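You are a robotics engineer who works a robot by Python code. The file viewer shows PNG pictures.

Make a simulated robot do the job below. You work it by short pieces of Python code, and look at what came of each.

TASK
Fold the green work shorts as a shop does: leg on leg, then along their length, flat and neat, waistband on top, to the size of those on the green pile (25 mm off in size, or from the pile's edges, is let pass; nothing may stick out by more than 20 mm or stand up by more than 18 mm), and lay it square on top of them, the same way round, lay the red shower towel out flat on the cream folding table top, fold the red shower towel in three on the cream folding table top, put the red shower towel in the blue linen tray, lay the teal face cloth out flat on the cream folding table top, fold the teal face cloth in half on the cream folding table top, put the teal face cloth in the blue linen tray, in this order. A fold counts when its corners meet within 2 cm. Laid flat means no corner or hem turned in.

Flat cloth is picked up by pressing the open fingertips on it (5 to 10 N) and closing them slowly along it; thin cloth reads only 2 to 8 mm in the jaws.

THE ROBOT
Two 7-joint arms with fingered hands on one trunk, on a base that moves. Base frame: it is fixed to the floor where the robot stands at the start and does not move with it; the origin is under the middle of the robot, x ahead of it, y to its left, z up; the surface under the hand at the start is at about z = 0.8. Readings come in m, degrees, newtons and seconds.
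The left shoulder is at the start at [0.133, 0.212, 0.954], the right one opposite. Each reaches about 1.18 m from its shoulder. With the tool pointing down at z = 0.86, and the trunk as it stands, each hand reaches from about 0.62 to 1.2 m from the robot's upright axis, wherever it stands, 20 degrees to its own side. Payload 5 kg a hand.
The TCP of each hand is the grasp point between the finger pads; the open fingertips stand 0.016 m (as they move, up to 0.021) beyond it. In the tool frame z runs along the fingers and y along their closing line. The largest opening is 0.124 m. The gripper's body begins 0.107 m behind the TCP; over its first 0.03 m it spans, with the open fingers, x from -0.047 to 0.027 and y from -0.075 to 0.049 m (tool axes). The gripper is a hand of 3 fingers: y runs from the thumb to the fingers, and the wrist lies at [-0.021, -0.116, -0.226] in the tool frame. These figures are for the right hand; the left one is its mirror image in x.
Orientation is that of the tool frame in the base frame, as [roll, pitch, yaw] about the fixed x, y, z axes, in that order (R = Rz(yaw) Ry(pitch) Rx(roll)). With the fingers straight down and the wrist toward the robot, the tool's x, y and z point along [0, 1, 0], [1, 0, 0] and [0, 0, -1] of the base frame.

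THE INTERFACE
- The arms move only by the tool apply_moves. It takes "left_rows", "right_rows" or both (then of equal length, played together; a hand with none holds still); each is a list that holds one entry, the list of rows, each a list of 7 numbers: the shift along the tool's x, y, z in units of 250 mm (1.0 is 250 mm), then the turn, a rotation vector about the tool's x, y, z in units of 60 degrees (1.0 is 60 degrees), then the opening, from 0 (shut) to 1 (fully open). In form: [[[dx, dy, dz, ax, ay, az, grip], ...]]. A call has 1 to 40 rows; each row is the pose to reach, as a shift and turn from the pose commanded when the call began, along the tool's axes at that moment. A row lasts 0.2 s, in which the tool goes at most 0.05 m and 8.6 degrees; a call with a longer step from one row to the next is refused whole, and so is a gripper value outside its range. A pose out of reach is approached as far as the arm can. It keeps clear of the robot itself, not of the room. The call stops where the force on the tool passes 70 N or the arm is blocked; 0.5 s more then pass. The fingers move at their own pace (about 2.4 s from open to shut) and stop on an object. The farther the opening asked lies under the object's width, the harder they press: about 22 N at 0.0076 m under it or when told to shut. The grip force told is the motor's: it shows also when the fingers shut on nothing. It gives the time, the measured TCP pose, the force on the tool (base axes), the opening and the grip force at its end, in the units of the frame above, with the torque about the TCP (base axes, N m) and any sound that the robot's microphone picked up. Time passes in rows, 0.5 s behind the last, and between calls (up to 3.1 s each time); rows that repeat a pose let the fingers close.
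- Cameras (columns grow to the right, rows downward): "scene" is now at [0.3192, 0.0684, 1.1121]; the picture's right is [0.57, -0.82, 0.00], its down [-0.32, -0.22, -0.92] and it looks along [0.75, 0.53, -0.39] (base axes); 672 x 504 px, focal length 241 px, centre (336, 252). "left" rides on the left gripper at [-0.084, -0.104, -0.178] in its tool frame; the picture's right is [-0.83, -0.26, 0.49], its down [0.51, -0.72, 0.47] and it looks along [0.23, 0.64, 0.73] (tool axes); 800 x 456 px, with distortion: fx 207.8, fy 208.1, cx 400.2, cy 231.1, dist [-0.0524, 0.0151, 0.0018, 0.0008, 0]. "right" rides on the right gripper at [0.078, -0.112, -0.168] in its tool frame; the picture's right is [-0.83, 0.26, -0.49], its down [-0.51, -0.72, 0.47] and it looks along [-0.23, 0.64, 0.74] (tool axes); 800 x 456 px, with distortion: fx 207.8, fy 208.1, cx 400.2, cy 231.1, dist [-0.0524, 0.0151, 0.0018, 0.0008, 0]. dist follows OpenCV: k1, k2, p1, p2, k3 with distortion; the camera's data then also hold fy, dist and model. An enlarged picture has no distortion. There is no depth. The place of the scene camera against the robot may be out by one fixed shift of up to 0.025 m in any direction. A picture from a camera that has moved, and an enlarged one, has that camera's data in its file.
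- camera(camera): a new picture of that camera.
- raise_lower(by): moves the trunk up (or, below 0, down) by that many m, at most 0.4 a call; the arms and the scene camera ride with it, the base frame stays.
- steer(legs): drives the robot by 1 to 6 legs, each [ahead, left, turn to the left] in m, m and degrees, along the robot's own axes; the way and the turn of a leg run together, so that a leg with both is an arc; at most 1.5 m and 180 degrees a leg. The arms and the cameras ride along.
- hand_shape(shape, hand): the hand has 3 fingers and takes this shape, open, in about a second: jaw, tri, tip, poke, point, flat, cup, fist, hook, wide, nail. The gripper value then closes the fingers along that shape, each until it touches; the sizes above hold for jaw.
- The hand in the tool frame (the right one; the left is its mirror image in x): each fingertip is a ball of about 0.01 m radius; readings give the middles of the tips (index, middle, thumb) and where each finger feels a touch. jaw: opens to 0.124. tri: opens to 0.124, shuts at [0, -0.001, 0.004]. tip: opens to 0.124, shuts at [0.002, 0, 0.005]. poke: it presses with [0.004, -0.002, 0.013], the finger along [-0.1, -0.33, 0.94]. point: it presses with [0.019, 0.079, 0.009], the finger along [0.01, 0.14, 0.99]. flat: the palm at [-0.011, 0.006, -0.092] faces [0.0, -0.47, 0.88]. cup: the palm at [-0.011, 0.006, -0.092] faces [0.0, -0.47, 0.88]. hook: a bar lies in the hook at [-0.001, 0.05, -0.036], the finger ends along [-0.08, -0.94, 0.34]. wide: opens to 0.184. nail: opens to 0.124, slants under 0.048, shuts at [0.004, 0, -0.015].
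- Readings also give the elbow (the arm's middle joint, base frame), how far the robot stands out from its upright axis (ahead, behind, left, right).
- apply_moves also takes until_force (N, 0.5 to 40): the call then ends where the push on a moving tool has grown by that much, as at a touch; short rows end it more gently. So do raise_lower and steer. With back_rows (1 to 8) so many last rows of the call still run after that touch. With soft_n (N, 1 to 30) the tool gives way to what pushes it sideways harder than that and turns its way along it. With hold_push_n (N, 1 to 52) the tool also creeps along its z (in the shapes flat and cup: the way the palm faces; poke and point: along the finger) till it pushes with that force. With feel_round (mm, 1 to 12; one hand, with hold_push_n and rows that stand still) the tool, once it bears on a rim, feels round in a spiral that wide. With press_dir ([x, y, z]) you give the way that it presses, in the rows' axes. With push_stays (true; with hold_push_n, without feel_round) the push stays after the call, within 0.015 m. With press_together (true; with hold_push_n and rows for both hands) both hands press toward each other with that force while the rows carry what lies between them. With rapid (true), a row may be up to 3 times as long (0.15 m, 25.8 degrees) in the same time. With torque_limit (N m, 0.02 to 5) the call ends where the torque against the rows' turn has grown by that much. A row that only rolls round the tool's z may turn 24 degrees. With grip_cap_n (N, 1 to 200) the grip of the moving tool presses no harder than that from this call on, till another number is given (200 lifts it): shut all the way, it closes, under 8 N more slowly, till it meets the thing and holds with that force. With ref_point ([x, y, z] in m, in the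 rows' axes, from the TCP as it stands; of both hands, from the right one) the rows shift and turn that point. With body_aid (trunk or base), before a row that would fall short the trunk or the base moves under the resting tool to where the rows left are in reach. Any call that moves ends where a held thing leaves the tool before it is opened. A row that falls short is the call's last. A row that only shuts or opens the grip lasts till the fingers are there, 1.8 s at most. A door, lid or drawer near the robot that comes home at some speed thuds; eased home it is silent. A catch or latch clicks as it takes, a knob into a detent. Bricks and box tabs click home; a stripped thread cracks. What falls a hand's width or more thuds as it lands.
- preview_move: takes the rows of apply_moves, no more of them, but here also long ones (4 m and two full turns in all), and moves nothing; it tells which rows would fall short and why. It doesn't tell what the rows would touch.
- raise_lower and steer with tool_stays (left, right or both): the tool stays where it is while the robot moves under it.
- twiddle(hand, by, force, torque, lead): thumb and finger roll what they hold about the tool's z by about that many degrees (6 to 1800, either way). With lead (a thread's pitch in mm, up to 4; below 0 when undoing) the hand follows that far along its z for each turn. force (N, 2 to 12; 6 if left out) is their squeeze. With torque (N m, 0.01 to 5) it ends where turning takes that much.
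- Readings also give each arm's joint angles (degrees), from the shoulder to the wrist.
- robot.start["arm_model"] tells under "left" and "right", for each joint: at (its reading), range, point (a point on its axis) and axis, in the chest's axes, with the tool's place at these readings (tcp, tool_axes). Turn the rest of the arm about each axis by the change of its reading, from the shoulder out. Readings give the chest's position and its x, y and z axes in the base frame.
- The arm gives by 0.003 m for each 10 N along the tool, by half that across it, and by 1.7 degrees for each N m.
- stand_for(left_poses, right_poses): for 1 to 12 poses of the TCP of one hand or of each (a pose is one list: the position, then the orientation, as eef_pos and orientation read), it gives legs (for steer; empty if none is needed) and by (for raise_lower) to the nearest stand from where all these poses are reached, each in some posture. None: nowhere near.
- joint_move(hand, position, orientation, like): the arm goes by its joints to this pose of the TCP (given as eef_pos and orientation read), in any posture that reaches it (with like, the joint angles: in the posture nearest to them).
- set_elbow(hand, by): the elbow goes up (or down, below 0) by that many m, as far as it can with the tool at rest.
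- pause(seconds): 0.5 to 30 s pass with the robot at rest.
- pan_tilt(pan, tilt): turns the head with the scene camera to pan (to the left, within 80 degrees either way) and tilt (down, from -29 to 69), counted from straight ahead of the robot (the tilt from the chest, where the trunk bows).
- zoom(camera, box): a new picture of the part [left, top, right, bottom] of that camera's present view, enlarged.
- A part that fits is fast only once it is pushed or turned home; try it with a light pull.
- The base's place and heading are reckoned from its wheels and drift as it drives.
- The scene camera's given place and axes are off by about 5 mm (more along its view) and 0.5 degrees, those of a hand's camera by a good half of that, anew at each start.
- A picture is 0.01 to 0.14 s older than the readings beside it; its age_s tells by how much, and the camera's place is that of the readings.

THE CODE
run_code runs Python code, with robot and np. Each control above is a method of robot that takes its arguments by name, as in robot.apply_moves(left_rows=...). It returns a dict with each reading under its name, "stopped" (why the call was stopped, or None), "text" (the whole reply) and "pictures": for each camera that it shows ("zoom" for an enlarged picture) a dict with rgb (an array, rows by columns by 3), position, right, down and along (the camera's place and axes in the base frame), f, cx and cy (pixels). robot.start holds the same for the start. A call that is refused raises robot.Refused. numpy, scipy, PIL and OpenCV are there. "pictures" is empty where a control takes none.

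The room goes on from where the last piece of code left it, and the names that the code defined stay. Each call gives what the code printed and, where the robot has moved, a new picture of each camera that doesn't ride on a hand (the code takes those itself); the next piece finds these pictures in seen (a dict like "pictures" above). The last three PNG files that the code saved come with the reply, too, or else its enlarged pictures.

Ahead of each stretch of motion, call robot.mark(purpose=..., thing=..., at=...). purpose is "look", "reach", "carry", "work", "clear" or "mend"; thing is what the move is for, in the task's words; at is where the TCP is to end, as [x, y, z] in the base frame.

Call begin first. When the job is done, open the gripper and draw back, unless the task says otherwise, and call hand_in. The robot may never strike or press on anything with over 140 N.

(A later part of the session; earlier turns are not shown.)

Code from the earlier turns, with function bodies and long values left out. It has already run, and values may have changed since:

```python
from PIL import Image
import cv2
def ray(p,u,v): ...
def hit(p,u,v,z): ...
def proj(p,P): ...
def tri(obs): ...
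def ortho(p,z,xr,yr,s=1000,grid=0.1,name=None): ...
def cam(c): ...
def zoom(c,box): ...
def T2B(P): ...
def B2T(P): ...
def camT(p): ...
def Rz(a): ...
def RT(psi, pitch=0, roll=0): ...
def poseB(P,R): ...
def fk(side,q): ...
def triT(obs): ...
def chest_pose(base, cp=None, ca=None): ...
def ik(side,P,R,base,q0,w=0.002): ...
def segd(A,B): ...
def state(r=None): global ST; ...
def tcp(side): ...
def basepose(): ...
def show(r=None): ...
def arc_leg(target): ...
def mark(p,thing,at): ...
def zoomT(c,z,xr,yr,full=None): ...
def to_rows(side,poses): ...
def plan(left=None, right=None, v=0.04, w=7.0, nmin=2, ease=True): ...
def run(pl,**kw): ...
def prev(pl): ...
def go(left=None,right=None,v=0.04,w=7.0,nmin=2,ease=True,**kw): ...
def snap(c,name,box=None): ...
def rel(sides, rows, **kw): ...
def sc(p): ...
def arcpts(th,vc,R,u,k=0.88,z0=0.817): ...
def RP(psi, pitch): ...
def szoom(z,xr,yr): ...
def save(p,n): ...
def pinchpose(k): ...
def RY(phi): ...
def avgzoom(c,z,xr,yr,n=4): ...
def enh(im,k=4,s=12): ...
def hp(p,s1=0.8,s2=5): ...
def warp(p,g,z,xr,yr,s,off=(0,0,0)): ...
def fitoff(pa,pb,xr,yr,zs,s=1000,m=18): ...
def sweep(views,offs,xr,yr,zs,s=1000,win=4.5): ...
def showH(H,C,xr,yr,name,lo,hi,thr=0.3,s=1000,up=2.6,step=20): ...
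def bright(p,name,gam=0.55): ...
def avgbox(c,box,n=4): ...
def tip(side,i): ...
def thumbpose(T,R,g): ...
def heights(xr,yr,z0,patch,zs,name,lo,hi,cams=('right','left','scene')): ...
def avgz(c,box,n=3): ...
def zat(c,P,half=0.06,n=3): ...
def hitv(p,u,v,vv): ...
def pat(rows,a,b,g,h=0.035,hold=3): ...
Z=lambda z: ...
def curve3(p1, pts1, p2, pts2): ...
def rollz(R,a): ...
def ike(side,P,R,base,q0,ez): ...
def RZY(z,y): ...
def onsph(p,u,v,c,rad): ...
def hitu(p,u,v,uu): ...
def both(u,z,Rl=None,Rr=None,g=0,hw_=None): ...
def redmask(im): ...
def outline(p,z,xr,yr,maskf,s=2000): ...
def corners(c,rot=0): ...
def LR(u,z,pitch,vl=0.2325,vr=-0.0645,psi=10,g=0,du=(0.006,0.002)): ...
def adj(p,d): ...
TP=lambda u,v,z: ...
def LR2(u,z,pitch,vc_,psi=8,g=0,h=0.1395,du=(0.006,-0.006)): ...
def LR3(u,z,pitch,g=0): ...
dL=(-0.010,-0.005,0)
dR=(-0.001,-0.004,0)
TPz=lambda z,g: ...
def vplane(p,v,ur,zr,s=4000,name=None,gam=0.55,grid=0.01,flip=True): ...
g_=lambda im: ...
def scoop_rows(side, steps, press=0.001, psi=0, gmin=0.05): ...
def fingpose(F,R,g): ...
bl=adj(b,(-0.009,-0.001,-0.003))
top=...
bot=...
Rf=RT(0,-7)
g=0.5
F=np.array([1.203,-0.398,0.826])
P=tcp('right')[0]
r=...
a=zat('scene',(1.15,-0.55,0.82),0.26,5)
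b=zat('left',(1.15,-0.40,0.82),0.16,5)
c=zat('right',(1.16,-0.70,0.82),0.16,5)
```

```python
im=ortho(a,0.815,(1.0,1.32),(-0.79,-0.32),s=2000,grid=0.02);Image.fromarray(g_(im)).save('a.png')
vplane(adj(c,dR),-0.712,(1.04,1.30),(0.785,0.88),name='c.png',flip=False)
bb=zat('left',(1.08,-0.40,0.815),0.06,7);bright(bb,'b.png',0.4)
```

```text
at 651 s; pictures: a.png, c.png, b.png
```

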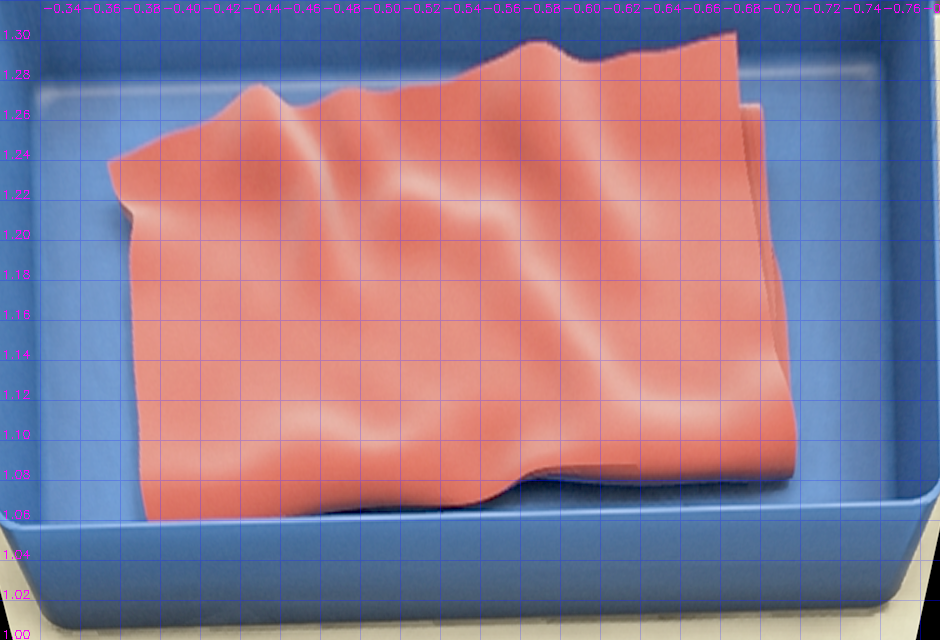

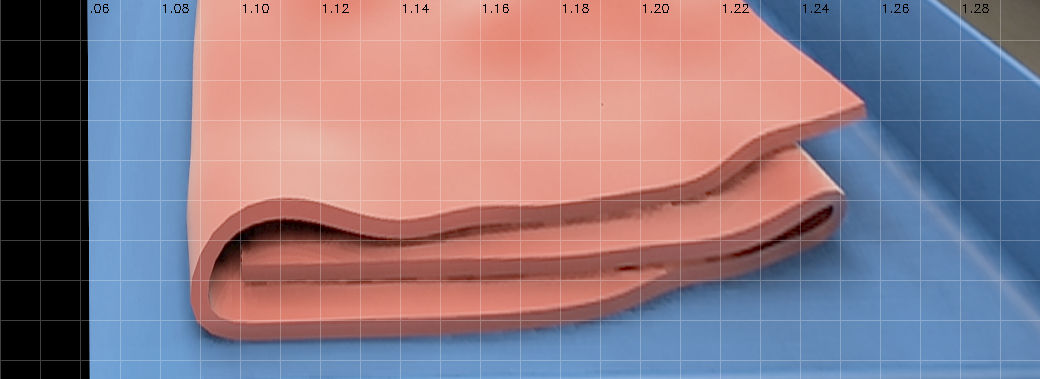

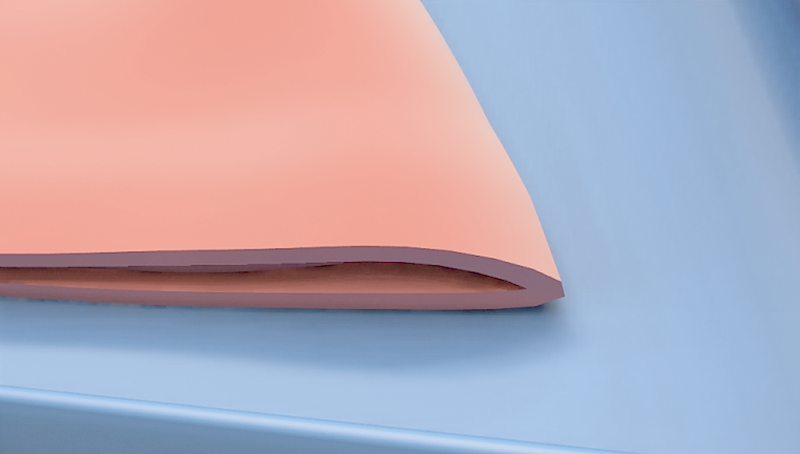

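```python
aR=zat('scene',(1.18,-0.69,0.82),0.10,5);bright(aR,'a.png',0.6)
aL=zat('scene',(1.15,-0.40,0.82),0.11,5);bright(aL,'b.png',0.6)
cr=adj(c,dR)
print('top R',tri([(cr,659,209),(a,497,143)]))
print('E R',tri([(cr,630,238),(a,514,167)]))
print('near R',tri([(cr,137,265),(a,563,312)]))
bl=adj(b,dL)
print('top L',tri([(bl,166,262),(a,129,185)]))
```

```text
top R (array([ 1.2778, -0.6854,  0.8312]), [0.0004, 0.0004])
E R (array([ 1.2604, -0.6992,  0.8195]), [0.0001, 0.0001])
near R (array([ 1.0905, -0.7193,  0.8136]), [0.0023, 0.0023])
top L (array([ 1.2287, -0.3768,  0.8229]), [0.0008, 0.0008])
at 651 s; pictures: a.png, b.png
```

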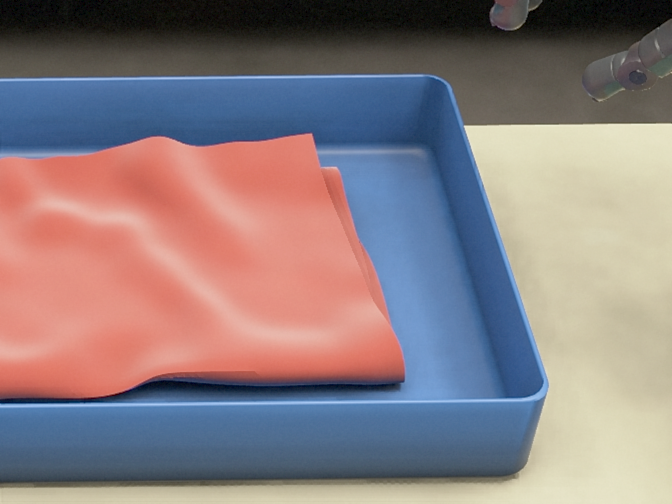

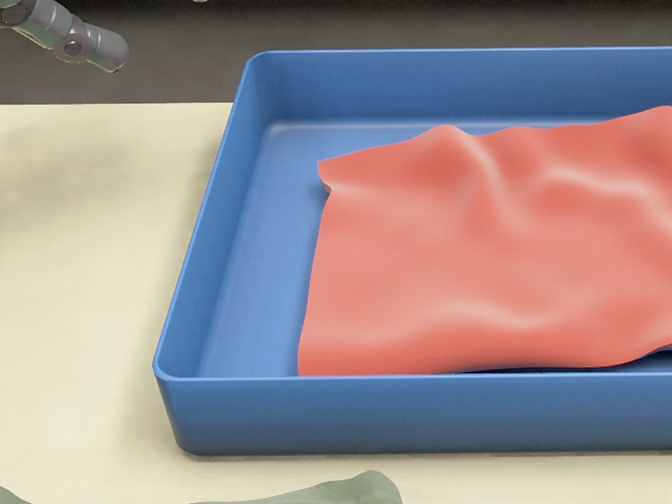

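```python
c=zat('right',(1.175,-0.705,0.82),0.115,7);bright(c,'c.png',0.5)
Image.fromarray(cv2.resize(np.array(Image.open('a.png'))[110:410,270:450],None,fx=3,fy=3,interpolation=cv2.INTER_CUBIC)).save('b.png')
```

```text
at 651 s; pictures: c.png, b.png
```

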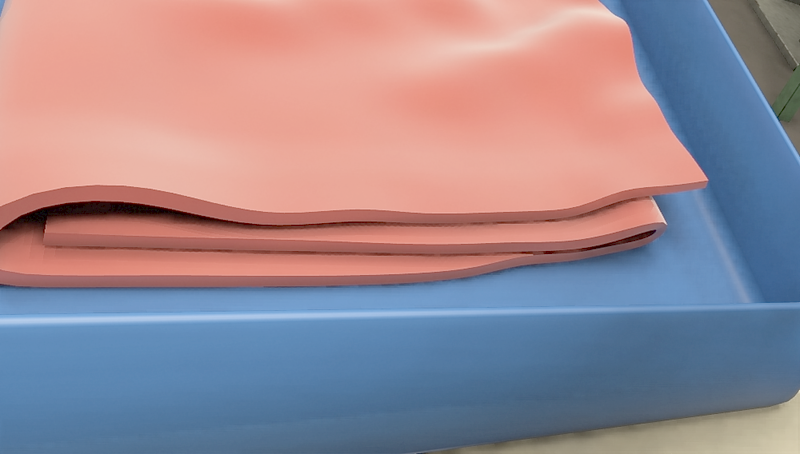

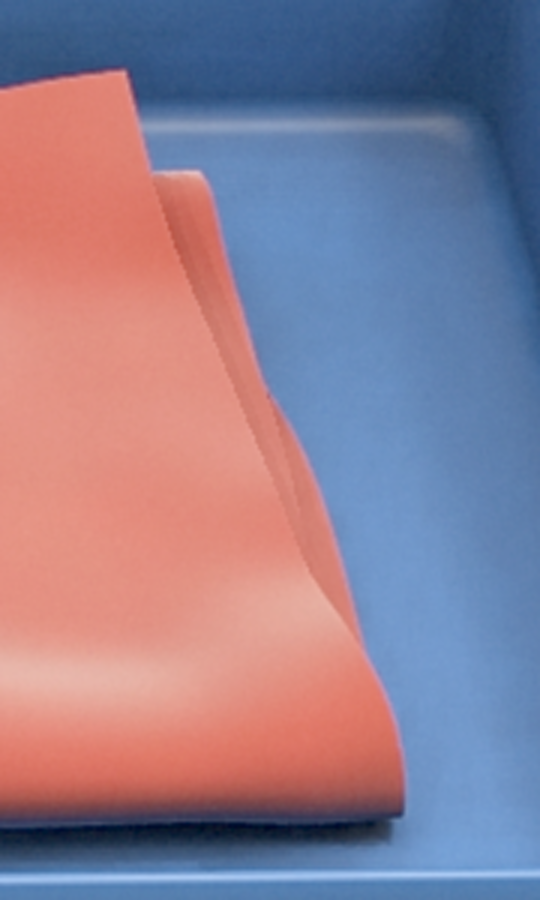

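```python
cr=adj(c,dR)
S=lambda L:[(270+x/3,110+y/3) for x,y in L]
top=curve3(cr,[(708,181),(630,190),(575,207),(480,212),(370,208),(290,211),(200,199),(100,185),(40,192),(0,208)],aR,S([(127,70),(150,170),(178,255),(230,370),(280,490),(310,570),(360,645),(392,695),(404,750),(405,810)]))
print(np.array(top),np.linalg.norm(np.diff(np.array(top),axis=0),axis=1).sum())
inn=curve3(cr,[(664,223),(600,237),(520,244),(400,243),(300,241)],aR,S([(203,173),(222,240),(247,330),(268,398),(290,470),(315,560)]))
print(np.array(inn))
for z in(0.810,0.813,0.816): print(z,hit(cr,43,233,z),hit(cr,200,236,z),hit(cr,400,243,z))
bot=curve3(cr,[(520,256),(460,270),(350,275),(200,275)],aR,S([(268,398),(300,440),(328,510),(345,580),(362,645)]))
print(np.array(bot))
```

```text
[[ 1.2781 -0.6849  0.8309]
 [ 1.2465 -0.6884  0.8249]
 [ 1.2273 -0.6933  0.8186]
 [ 1.1951 -0.6991  0.8184]
 [ 1.1639 -0.7031  0.8205]
 [ 1.1451 -0.7059  0.8197]
 [ 1.1259 -0.7083  0.8244]
 [ 1.1076 -0.7112  0.8294]
 [ 1.0986 -0.7143  0.829 ]
 [ 1.0932 -0.716   0.825 ]] 0.19197795442397442
[[ 1.2594 -0.6995  0.8201]
 [ 1.2359 -0.7031  0.8142]
 [ 1.2088 -0.7059  0.8115]
 [ 1.1734 -0.7085  0.8121]
 [ 1.1491 -0.7099  0.8129]]
0.81 [ 1.1001 -0.7087  0.81  ] [ 1.1281 -0.7074  0.81  ] [ 1.1741 -0.7065  0.81  ]
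0.813 [ 1.1002 -0.7115  0.813 ] [ 1.1278 -0.7102  0.813 ] [ 1.173  -0.7094  0.813 ]
0.816 [ 1.1002 -0.7144  0.816 ] [ 1.1275 -0.7131  0.816 ] [ 1.172  -0.7123  0.816 ]
[[ 1.2087 -0.7078  0.8056]
 [ 1.1912 -0.7131  0.806 ]
 [ 1.1619 -0.7161  0.806 ]
 [ 1.1301 -0.7174  0.8079]]
at 651 s; pictures: none, as the robot has not moved
```

```python
Rt=RT(0,16);g=0.4
oL=np.array([0.010,0.005,0.004])
T=np.array([1.152,-0.683,0.824])+oL
mark('mend','red shower towel',thumbpose(T+[-0.026,-0.006,0],Rt,g)[0])
pl=plan(left=[((1.22,-0.50,0.915),RT(-18,18),0.38),thumbpose(T+[0.003,0.012,0.04],Rt,g),thumbpose(T+[0,0,0.016],Rt,g)],v=0.04)
r=prev(pl)
if 'every row' in r['text']:
    r=run(pl)
    r=rel(['left'],[((0,0,-0.004*k),g) for k in range(1,8)],until_force=4.0)
    show(r);print(tip('left',2))
    c=zat('right',(1.16,-0.705,0.82),0.16,3);bright(c,'c.png',0.5)
    vplane(adj(c,dR),-0.712,(1.04,1.30),(0.785,0.88),name='d.png',flip=False)
```

```text
rows 12 every row is in reach
left fingertips at the last pose, as now bent (base frame): [[1.384, -0.239, 0.86], [1.376, -0.215, 0.86], [1.324, -0.25, 0.845]]
t 655.9 stopped stopped in row 7 (left hand): the force on the tool changed by as much as was asked; the commanded pose now lies on the row's line, as far along as the tool got base [ 0.2885 -0.5694  1.1   ]
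left [ 1.1941 -0.6775  0.8394] z [ 0.27  0.   -0.96] y [ 0.96 -0.    0.27] F [0.3 0.2 3. ] gap 0.0478 ff 0.0 
    q [93.8, 13.3, -80.3, 79.4, 16.5, -68.8, 73.8] elb [ 0.8  -0.28  1.05]
right [ 1.2488 -0.8104  0.9233] z [ 0.25  0.36 -0.9 ] y [0.52 0.73 0.44] F [-0.4  1.1 -0.1] gap 0.0437 ff 0.1 
    q [89.2, 41.1, -55.0, 62.1, 114.6, -49.0, -59.0] elb [ 0.71 -1.07  1.07]
  > left joints allow a turn about the tool's z of: [140.0, -110.0]
  > stopped in row 7 (left hand): the force on the tool changed by as much as was asked; the commanded pose now lies on the row's line, as far along as the tool got
[ 1.1616 -0.6776  0.8262]
at 656 s; pictures: scene, c.png, d.png
```

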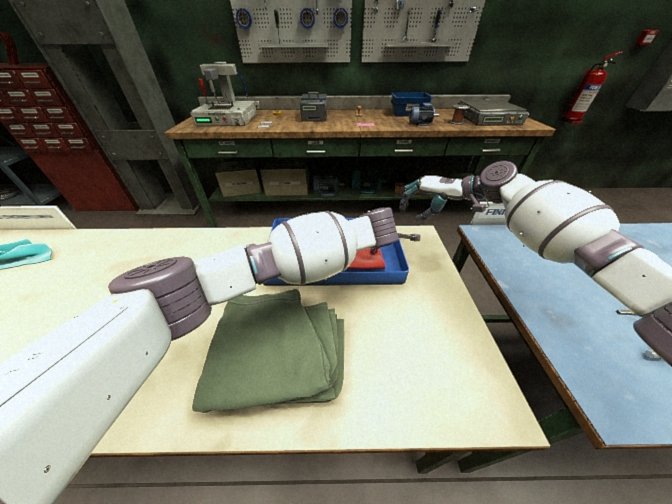

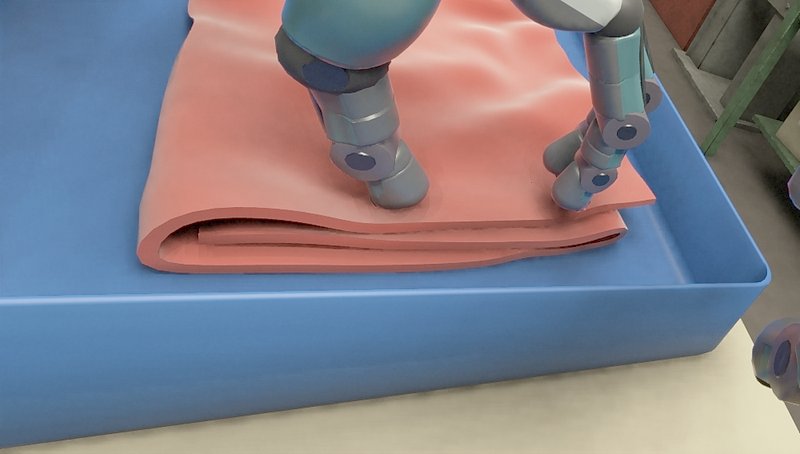

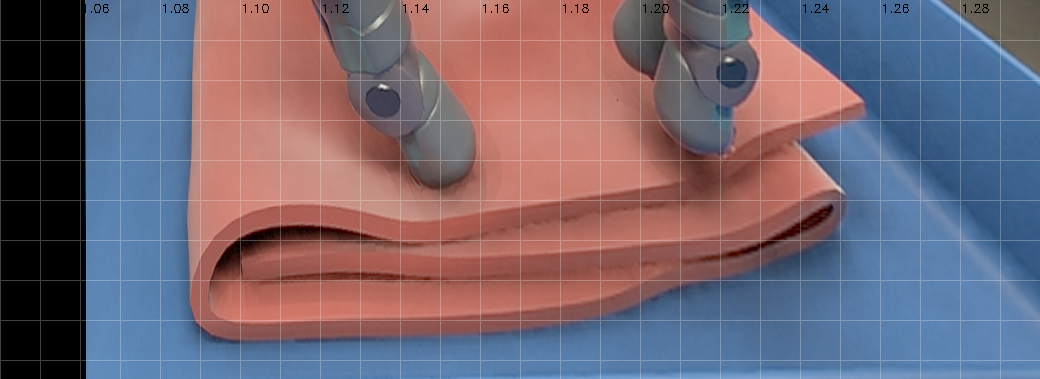

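```python
r=rel(['left'],[((-0.004*k,-0.0011*k,0),g) for k in range(1,8)],hold_push_n=4.0)
show(r);print(tip('left',2))
c=zat('right',(1.15,-0.705,0.82),0.17,3);bright(c,'c.png',0.5)
vplane(adj(c,dR),-0.712,(1.04,1.30),(0.785,0.88),name='d.png',flip=False)
b=zat('left',(1.16,-0.69,0.82),0.19,3);bright(b,'b.png',0.5)
```

```text
t 657.8 stopped None base [ 0.2885 -0.5694  1.1   ]
left [ 1.1704 -0.6849  0.8365] z [ 0.28  0.   -0.96] y [ 0.96 -0.    0.28] F [5.9 1.3 6.2] gap 0.0479 ff 0.1 
    q [92.5, 13.8, -80.3, 83.1, 14.7, -71.6, 75.2] elb [ 0.79 -0.27  1.03]
right [ 1.2489 -0.8104  0.923 ] z [ 0.25  0.36 -0.9 ] y [0.52 0.73 0.44] F [-0.3  1.   0.2] gap 0.0437 ff 0.1 
    q [89.2, 41.1, -55.0, 62.0, 114.6, -49.0, -59.0] elb [ 0.71 -1.07  1.07]
  > left joints allow a turn about the tool's z of: [160.0, -120.0]
[ 1.1388 -0.6852  0.8246]
at 658 s; pictures: scene, c.png, d.png, b.png
```

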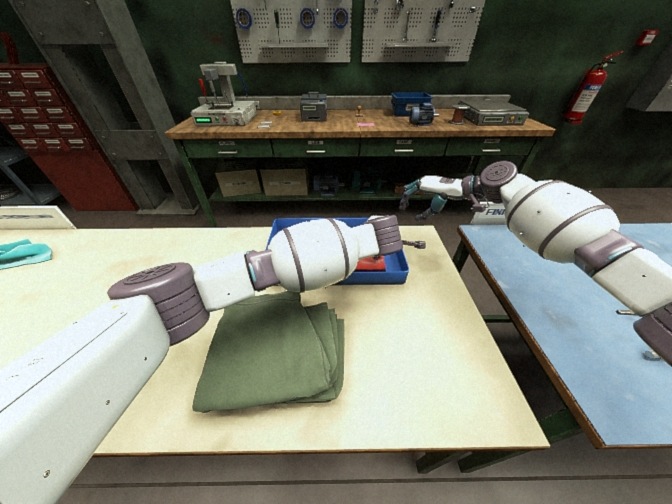

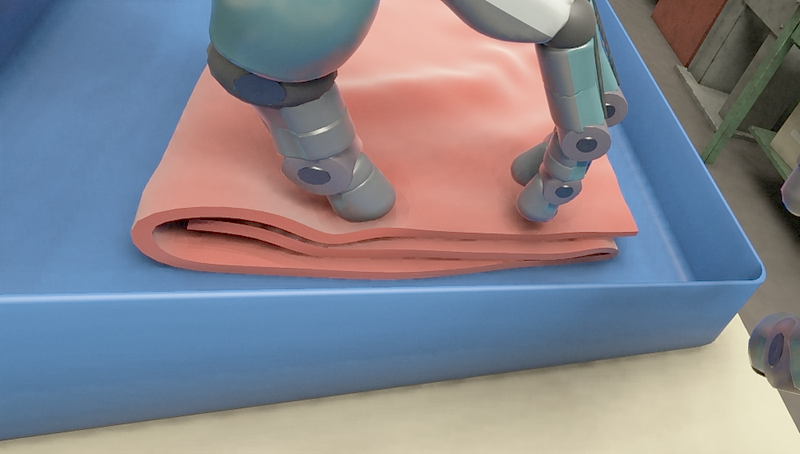

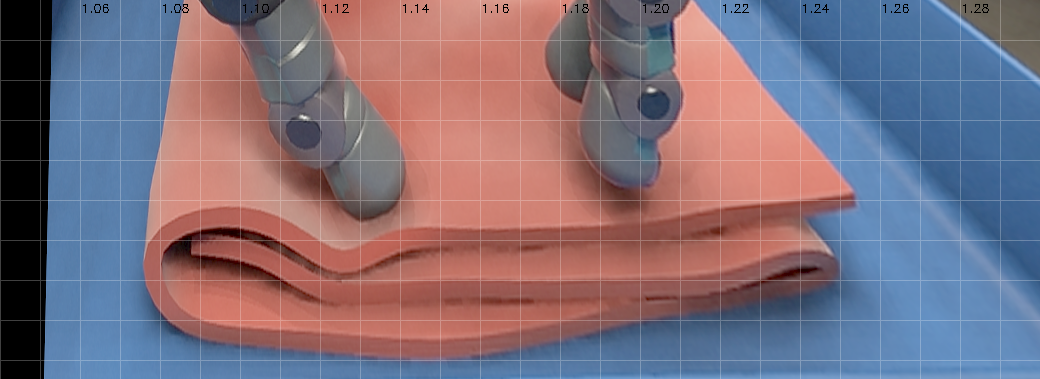

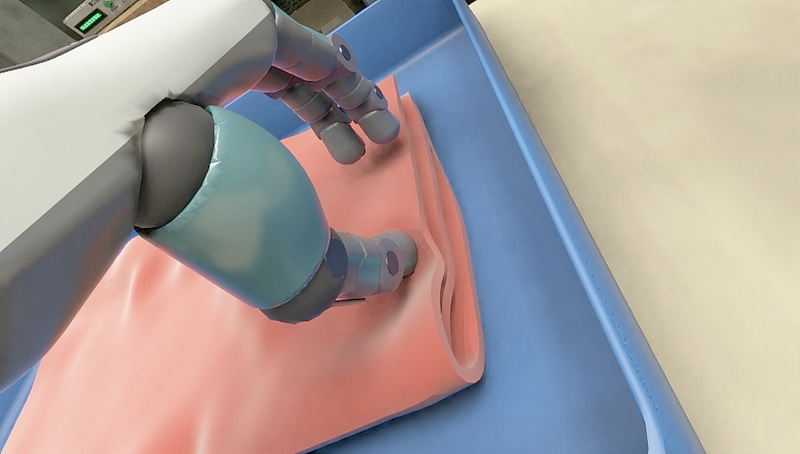

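```python
r=rel(['left'],[((-0.004*k,0,0),g) for k in range(1,5)],hold_push_n=3.0)
show(r);print(tip('left',2))
c=zat('right',(1.14,-0.705,0.82),0.17,4);bright(c,'c.png',0.5)
vplane(adj(c,dR),-0.715,(1.03,1.29),(0.785,0.88),name='d.png',flip=False)
b=zat('left',(1.14,-0.70,0.82),0.16,4);bright(b,'b.png',0.5)
```

```text
t 659.1 stopped None base [ 0.2885 -0.5694  1.1   ]
left [ 1.1536 -0.6851  0.8369] z [ 0.28  0.   -0.96] y [0.96 0.   0.28] F [6.8 0.6 8.1] gap 0.0502 ff 0.0 
    q [91.7, 14.6, -80.2, 86.1, 14.0, -73.5, 75.9] elb [ 0.79 -0.27  1.03]
right [ 1.2489 -0.8104  0.9231] z [ 0.25  0.36 -0.9 ] y [0.52 0.73 0.44] F [-0.5  1.   0.2] gap 0.0437 ff 0.0 
    q [89.2, 41.1, -55.0, 62.0, 114.6, -49.0, -59.0] elb [ 0.71 -1.07  1.07]
  > left joints allow a turn about the tool's z of: [180.0, -130.0]
[ 1.1198 -0.6859  0.8243]
at 659 s; pictures: scene, c.png, d.png, b.png
```

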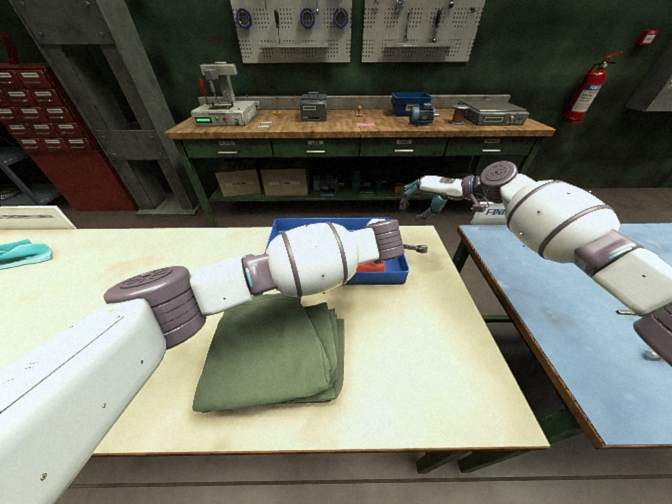

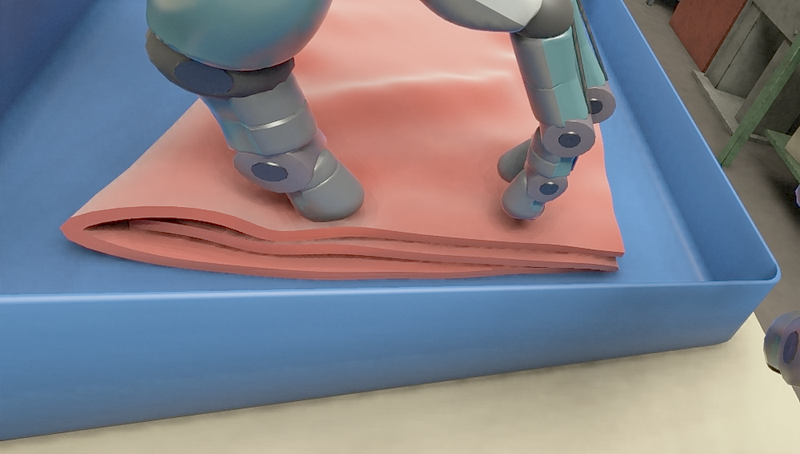

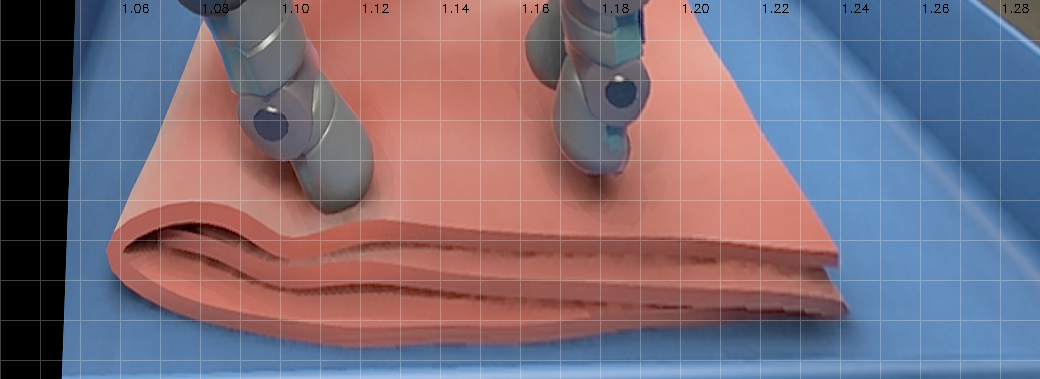

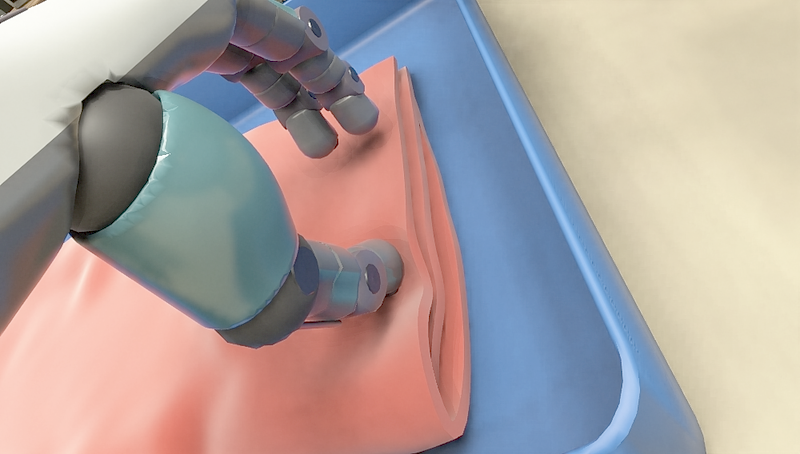

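```python
cr=adj(c,dR);bl=adj(b,-oL)
print('top R',tri([(cr,624,252),(bl,394,56)]))
print('E R',tri([(cr,620,268),(bl,408,68)]))
print('near R',tri([(cr,61,229),(bl,463,434)]))
for v in(-0.71,-0.715): print('inner',hitv(cr,129,222,v))
```

```text
top R (array([ 1.2406, -0.7133,  0.8148]), [0.0004, 0.0004])
E R (array([ 1.244 , -0.7136,  0.8007]), [0.0009, 0.0009])
near R (array([ 1.0553, -0.713 ,  0.8129]), [0.0013, 0.0013])
inner [ 1.0683 -0.71    0.8161]
inner [ 1.0692 -0.715   0.8212]
at 659 s; pictures: none, as the robot has not moved
```

```python
mark('clear','red shower towel',(1.22,-0.285,0.915))
r=rel(['left'],[((0.002,0,0.002),g),((0.003,0,0.005),g),((0.003,0,0.011),g),((0.005,0.002,0.024),g)])
r=go(left=[((1.18,-0.63,0.895),RT(-5,17),0.4),((1.21,-0.47,0.92),RT(-25,21),0.36),((1.235,-0.275,0.905),RT(-56,32),0.34)],v=0.04)
show(r)
a=zat('scene',(1.15,-0.55,0.82),0.26,5);bright(a,'a.png',0.7)
b=zat('left',(1.14,-0.395,0.82),0.17,5);bright(b,'b.png',0.5)
c=zat('right',(1.14,-0.71,0.82),0.17,5);bright(c,'c.png',0.5)
```

```text
t 663.8 stopped None base [ 0.2885 -0.5695  1.1   ]
left [ 1.2352 -0.2755  0.9053] z [ 0.3  -0.44 -0.84] y [ 0.47 -0.7   0.54] F [ 0.   0.  -0.4] gap 0.0431 ff 0.1 
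    q [86.4, 42.2, -53.9, 58.1, 127.7, -50.6, -73.7] elb [ 0.69 -0.05  1.06]
right [ 1.2491 -0.8107  0.923 ] z [ 0.25  0.36 -0.9 ] y [0.52 0.73 0.44] F [-0.5  0.8  0.1] gap 0.0437 ff 0.0 
    q [89.2, 41.1, -55.0, 62.1, 114.5, -48.9, -59.0] elb [ 0.71 -1.07  1.07]
  > left joints allow a turn about the tool's z of: [50.0, -30.0]
at 664 s; pictures: scene, a.png, b.png, c.png
```

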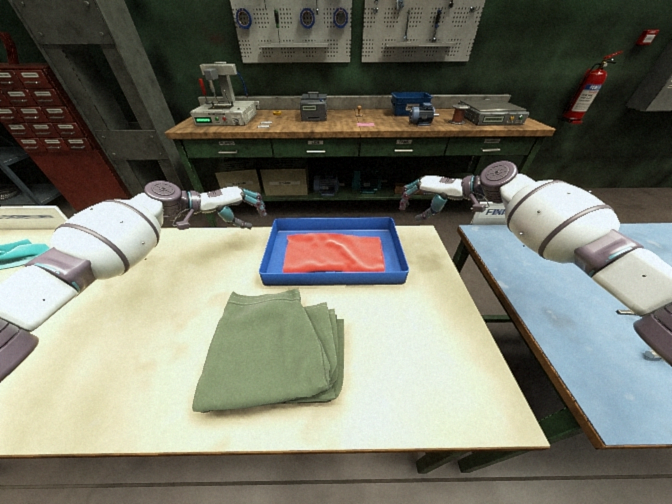

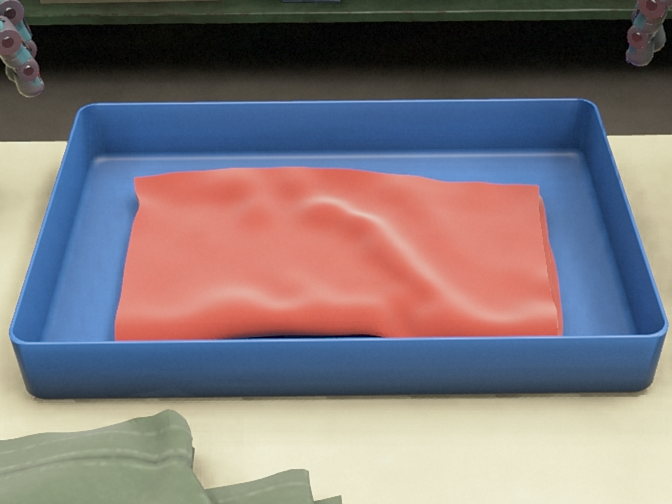

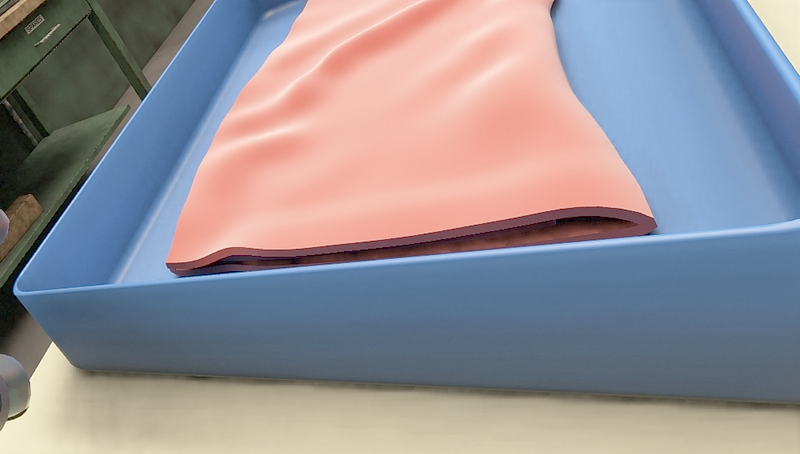

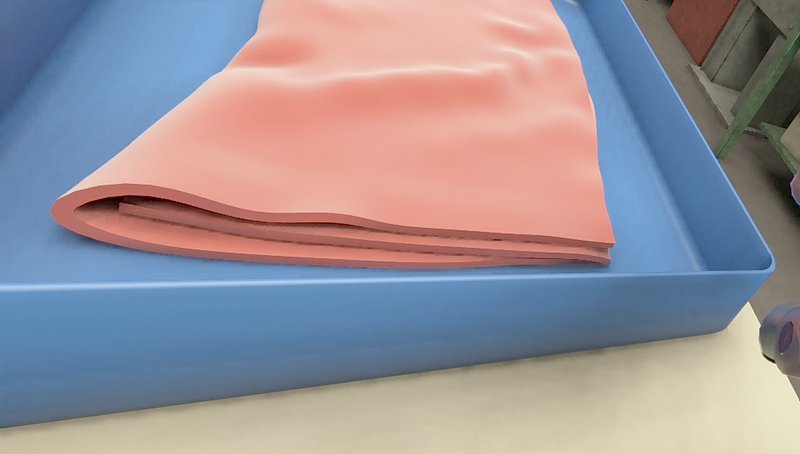

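```python
b1=zat('left',(1.08,-0.395,0.815),0.05,8);bright(b1,'b.png',0.35)
b2=zat('left',(1.215,-0.39,0.815),0.05,8);bright(b2,'c.png',0.35)
vplane(adj(b,-oL),-0.392,(1.02,1.29),(0.785,0.87),name='d.png',gam=0.35)
```

```text
at 664 s; pictures: b.png, c.png, d.png
```

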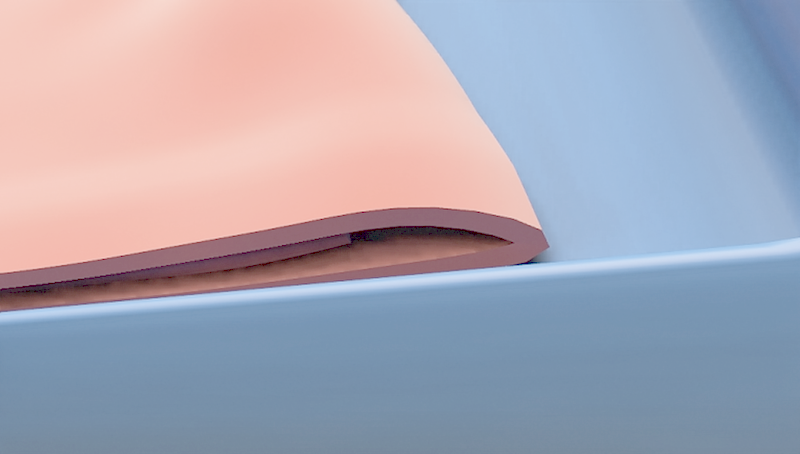

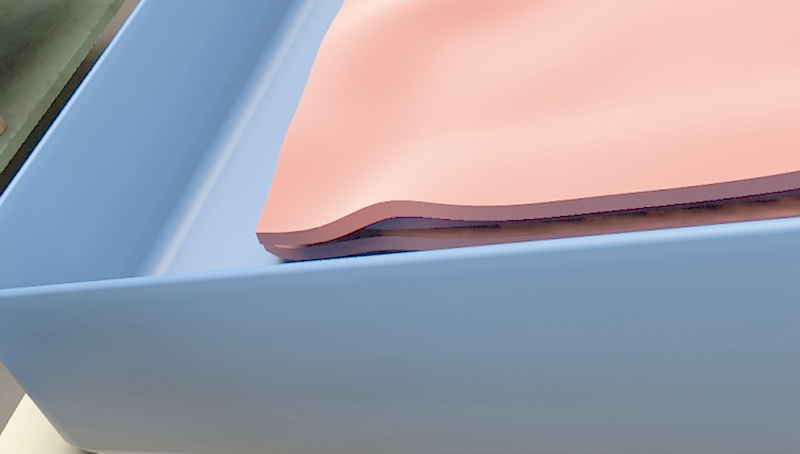

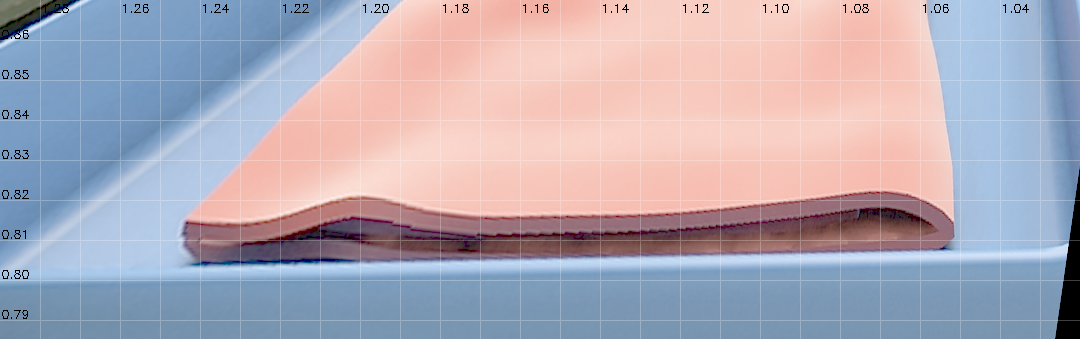

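```python
Rt=RT(0,16);g=0.4
T=np.array([1.140,-0.446,0.823])
mark('mend','red shower towel',thumbpose(T+[-0.02,0,0],Rt,g)[0])
pl=plan(right=[((1.22,-0.62,0.92),RT(20,19),0.38),thumbpose(T+[0.003,-0.012,0.042],Rt,g),thumbpose(T+[0,0,0.018],Rt,g)],v=0.04)
r=run(pl)
r=rel(['right'],[((0,0,-0.004*k),g) for k in range(1,8)],until_force=4.0)
print(tip('right',2),B2T(r['right_force']))
r=rel(['right'],[((-0.004*k,0.0005*k,0),g) for k in range(1,6)],hold_push_n=4.0)
show(r);print(tip('right',2))
b=zat('left',(1.14,-0.395,0.82),0.17,5);bright(b,'b.png',0.45)
vplane(adj(b,-oL),-0.392,(1.02,1.29),(0.785,0.87),name='d.png',gam=0.35)
c=zat('right',(1.14,-0.42,0.82),0.18,4);bright(c,'c.png',0.5)
```

```text
[ 1.1404 -0.4451  0.8213] [-0.3221 -0.3103  2.7   ]
t 670.0 stopped None base [ 0.2885 -0.5694  1.1   ]
left [ 1.2352 -0.2758  0.9053] z [ 0.3  -0.44 -0.84] y [ 0.47 -0.7   0.54] F [-0.2  0.2 -0.2] gap 0.0431 ff 0.1 
    q [86.5, 42.3, -54.0, 58.2, 127.5, -50.5, -73.4] elb [ 0.69 -0.05  1.06]
right [ 1.1557 -0.4445  0.8328] z [ 0.28  0.   -0.96] y [ 0.96 -0.    0.28] F [ 5.5 -0.8  5.1] gap 0.0481 ff 0.1 
    q [86.4, 14.1, -73.0, 85.8, 9.5, -74.7, 71.2] elb [ 0.78 -0.86  1.  ]
  > right joints allow a turn about the tool's z of: [110.0, -180.0]
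[ 1.1257 -0.4446  0.8211]
at 670 s; pictures: scene, b.png, d.png, c.png
```

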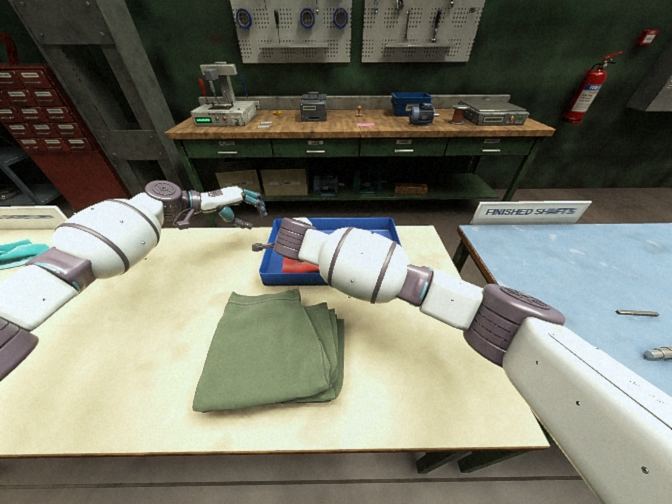

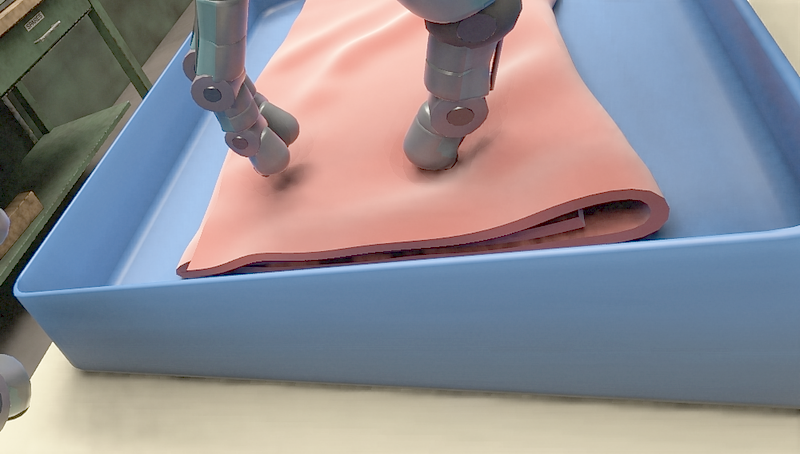

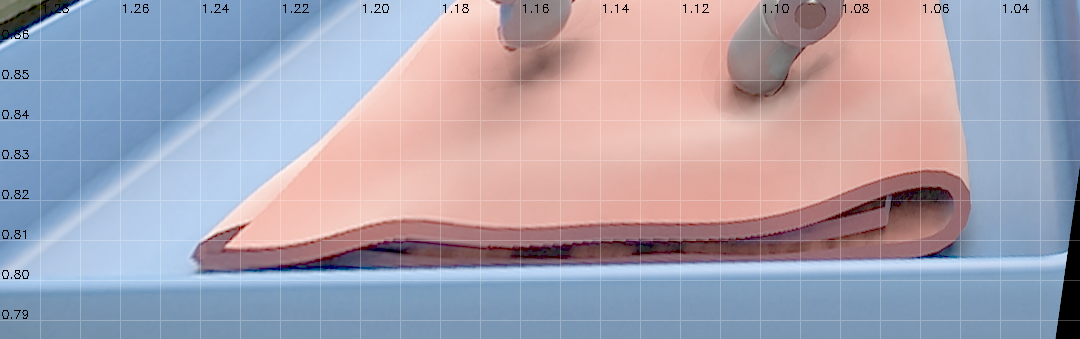

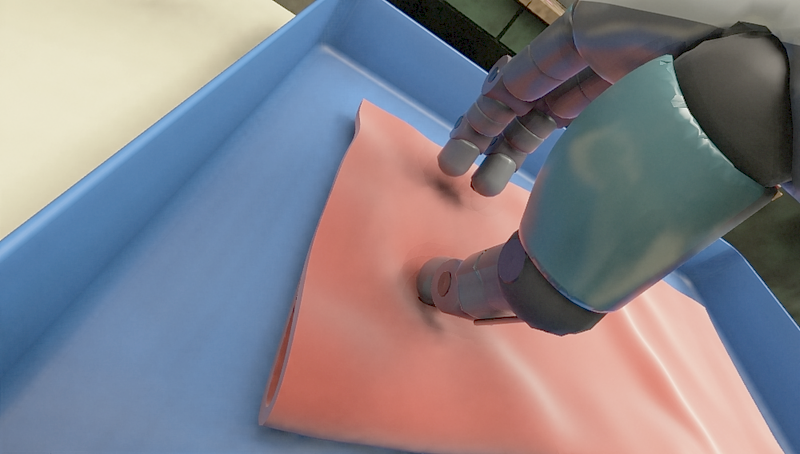

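```python
r=rel(['right'],[((-0.003*k,0,0),g) for k in range(1,4)],hold_push_n=3.5)
print(tip('right',2),B2T(r['right_force']))
r=rel(['right'],[((0.0,0,0.003),g),((0.0,0,0.007),g),((0.002,0,0.014),g)])
Rf=RT(0,-8);g=0.5
F=np.array([1.188,-0.409,0.826])
mark('mend','red shower towel',fingpose(F+[0.014,-0.006,0],Rf,g)[0])
r=go(right=[fingpose(F+[0,-0.012,0.03],RT(0,4),0.46),fingpose(F+[0,0,0.012],Rf,g)],v=0.02,w=6)
show(r)
b=zat('left',(1.14,-0.395,0.82),0.17,5);bright(b,'b.png',0.45)
vplane(adj(b,-oL),-0.392,(1.02,1.29),(0.785,0.87),name='d.png',gam=0.35)
c=zat('right',(1.16,-0.41,0.82),0.16,4);bright(c,'c.png',0.5)
```

```text
[ 1.1142 -0.4448  0.8197] [5.9464 0.016  7.1   ]
t 674.3 stopped None base [ 0.2885 -0.5695  1.1   ]
left [ 1.2352 -0.2758  0.9056] z [ 0.3  -0.44 -0.84] y [ 0.47 -0.7   0.54] F [-0.2  0.2 -0.1] gap 0.0431 ff 0.1 
    q [86.6, 42.3, -54.1, 58.3, 127.4, -50.4, -73.3] elb [ 0.69 -0.05  1.06]
right [ 1.1476 -0.409   0.848 ] z [-0.14 -0.   -0.99] y [ 0.99  0.   -0.14] F [ 0.5 -0.1  0.4] gap 0.0613 ff 0.0 
    q [91.8, 5.1, -66.1, 70.2, 33.8, -83.7, 56.9] elb [ 0.8  -0.78  1.04]
  > right joints allow a turn about the tool's z of: [70.0, -100.0]
at 674 s; pictures: scene, b.png, d.png, c.png
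```

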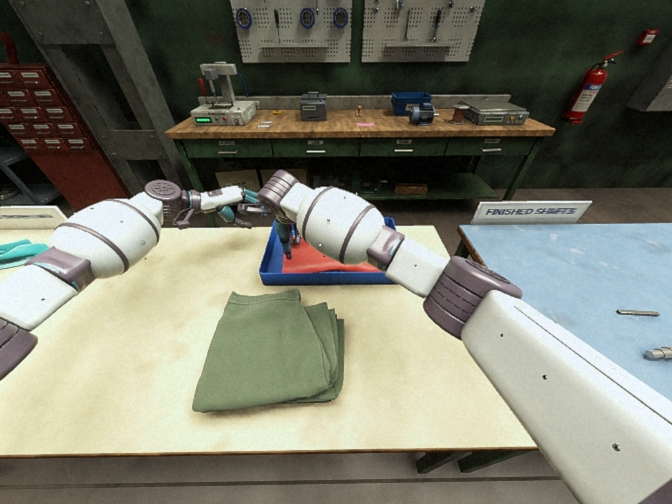

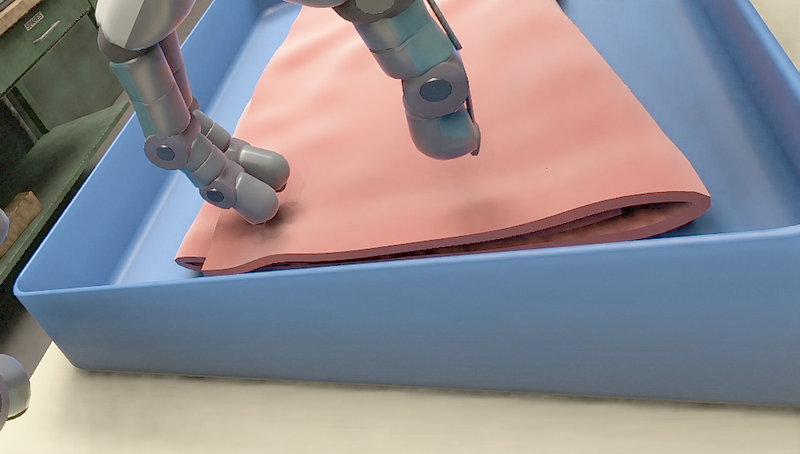

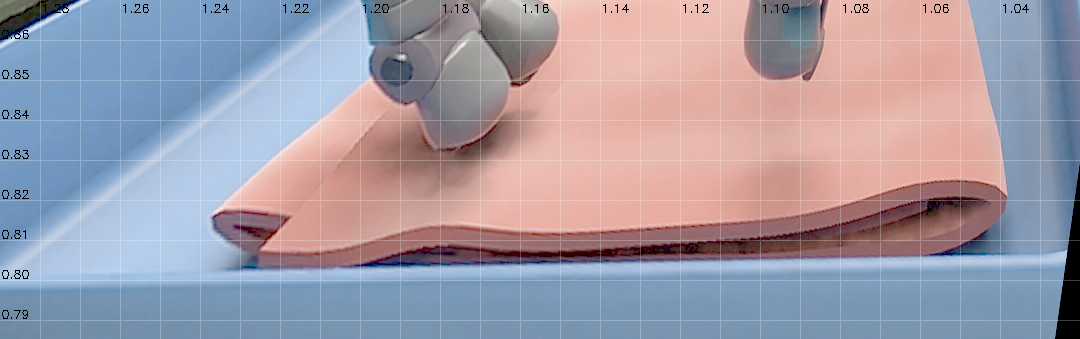

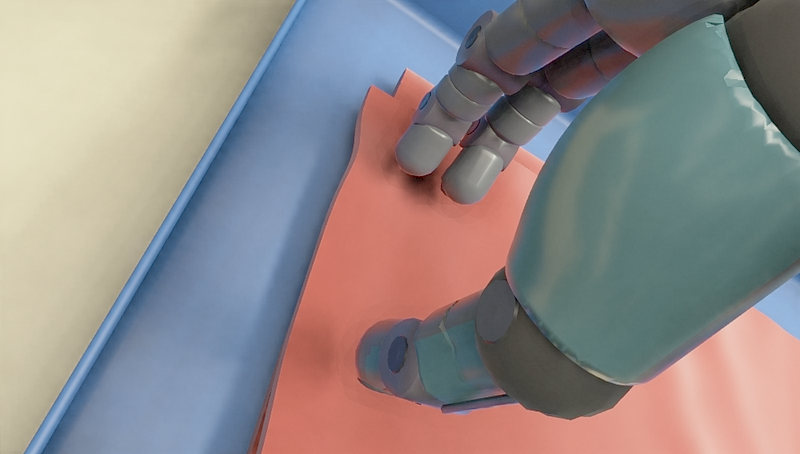

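```python
dz=0.8228-tip('right',0)[2];print(dz)
r=rel(['right'],[((0,0,dz*0.5),g),((0,0,dz*0.85),g),((0,0,dz),g)]+[((0.004*k,-0.0016*k,dz),g) for k in range(1,6)])
show(r);print(tip('right',0))
b=zat('left',(1.14,-0.395,0.82),0.17,5);bright(b,'b.png',0.45)
vplane(adj(b,-oL),-0.392,(1.02,1.29),(0.785,0.87),name='d.png',gam=0.35)
c=zat('right',(1.18,-0.41,0.82),0.16,4);bright(c,'c.png',0.5)
```

```text
-0.015183277346859314
t 676.3 stopped None base [ 0.2885 -0.5694  1.1   ]
left [ 1.2348 -0.2756  0.9057] z [ 0.3  -0.44 -0.84] y [ 0.47 -0.7   0.54] F [-0.2  0.2 -0.1] gap 0.0431 ff 0.0 
    q [86.6, 42.3, -54.1, 58.3, 127.4, -50.4, -73.3] elb [ 0.69 -0.05  1.06]
right [ 1.1682 -0.4167  0.8327] z [-0.14 -0.   -0.99] y [ 0.99  0.   -0.14] F [-1.1  0.2  1.5] gap 0.0613 ff 0.0 
    q [91.7, 4.2, -65.6, 65.7, 33.6, -80.6, 54.5] elb [ 0.8  -0.78  1.03]
  > right joints allow a turn about the tool's z of: [70.0, -90.0]
[ 1.2067 -0.4086  0.8228]
at 676 s; pictures: scene, b.png, d.png, c.png
```

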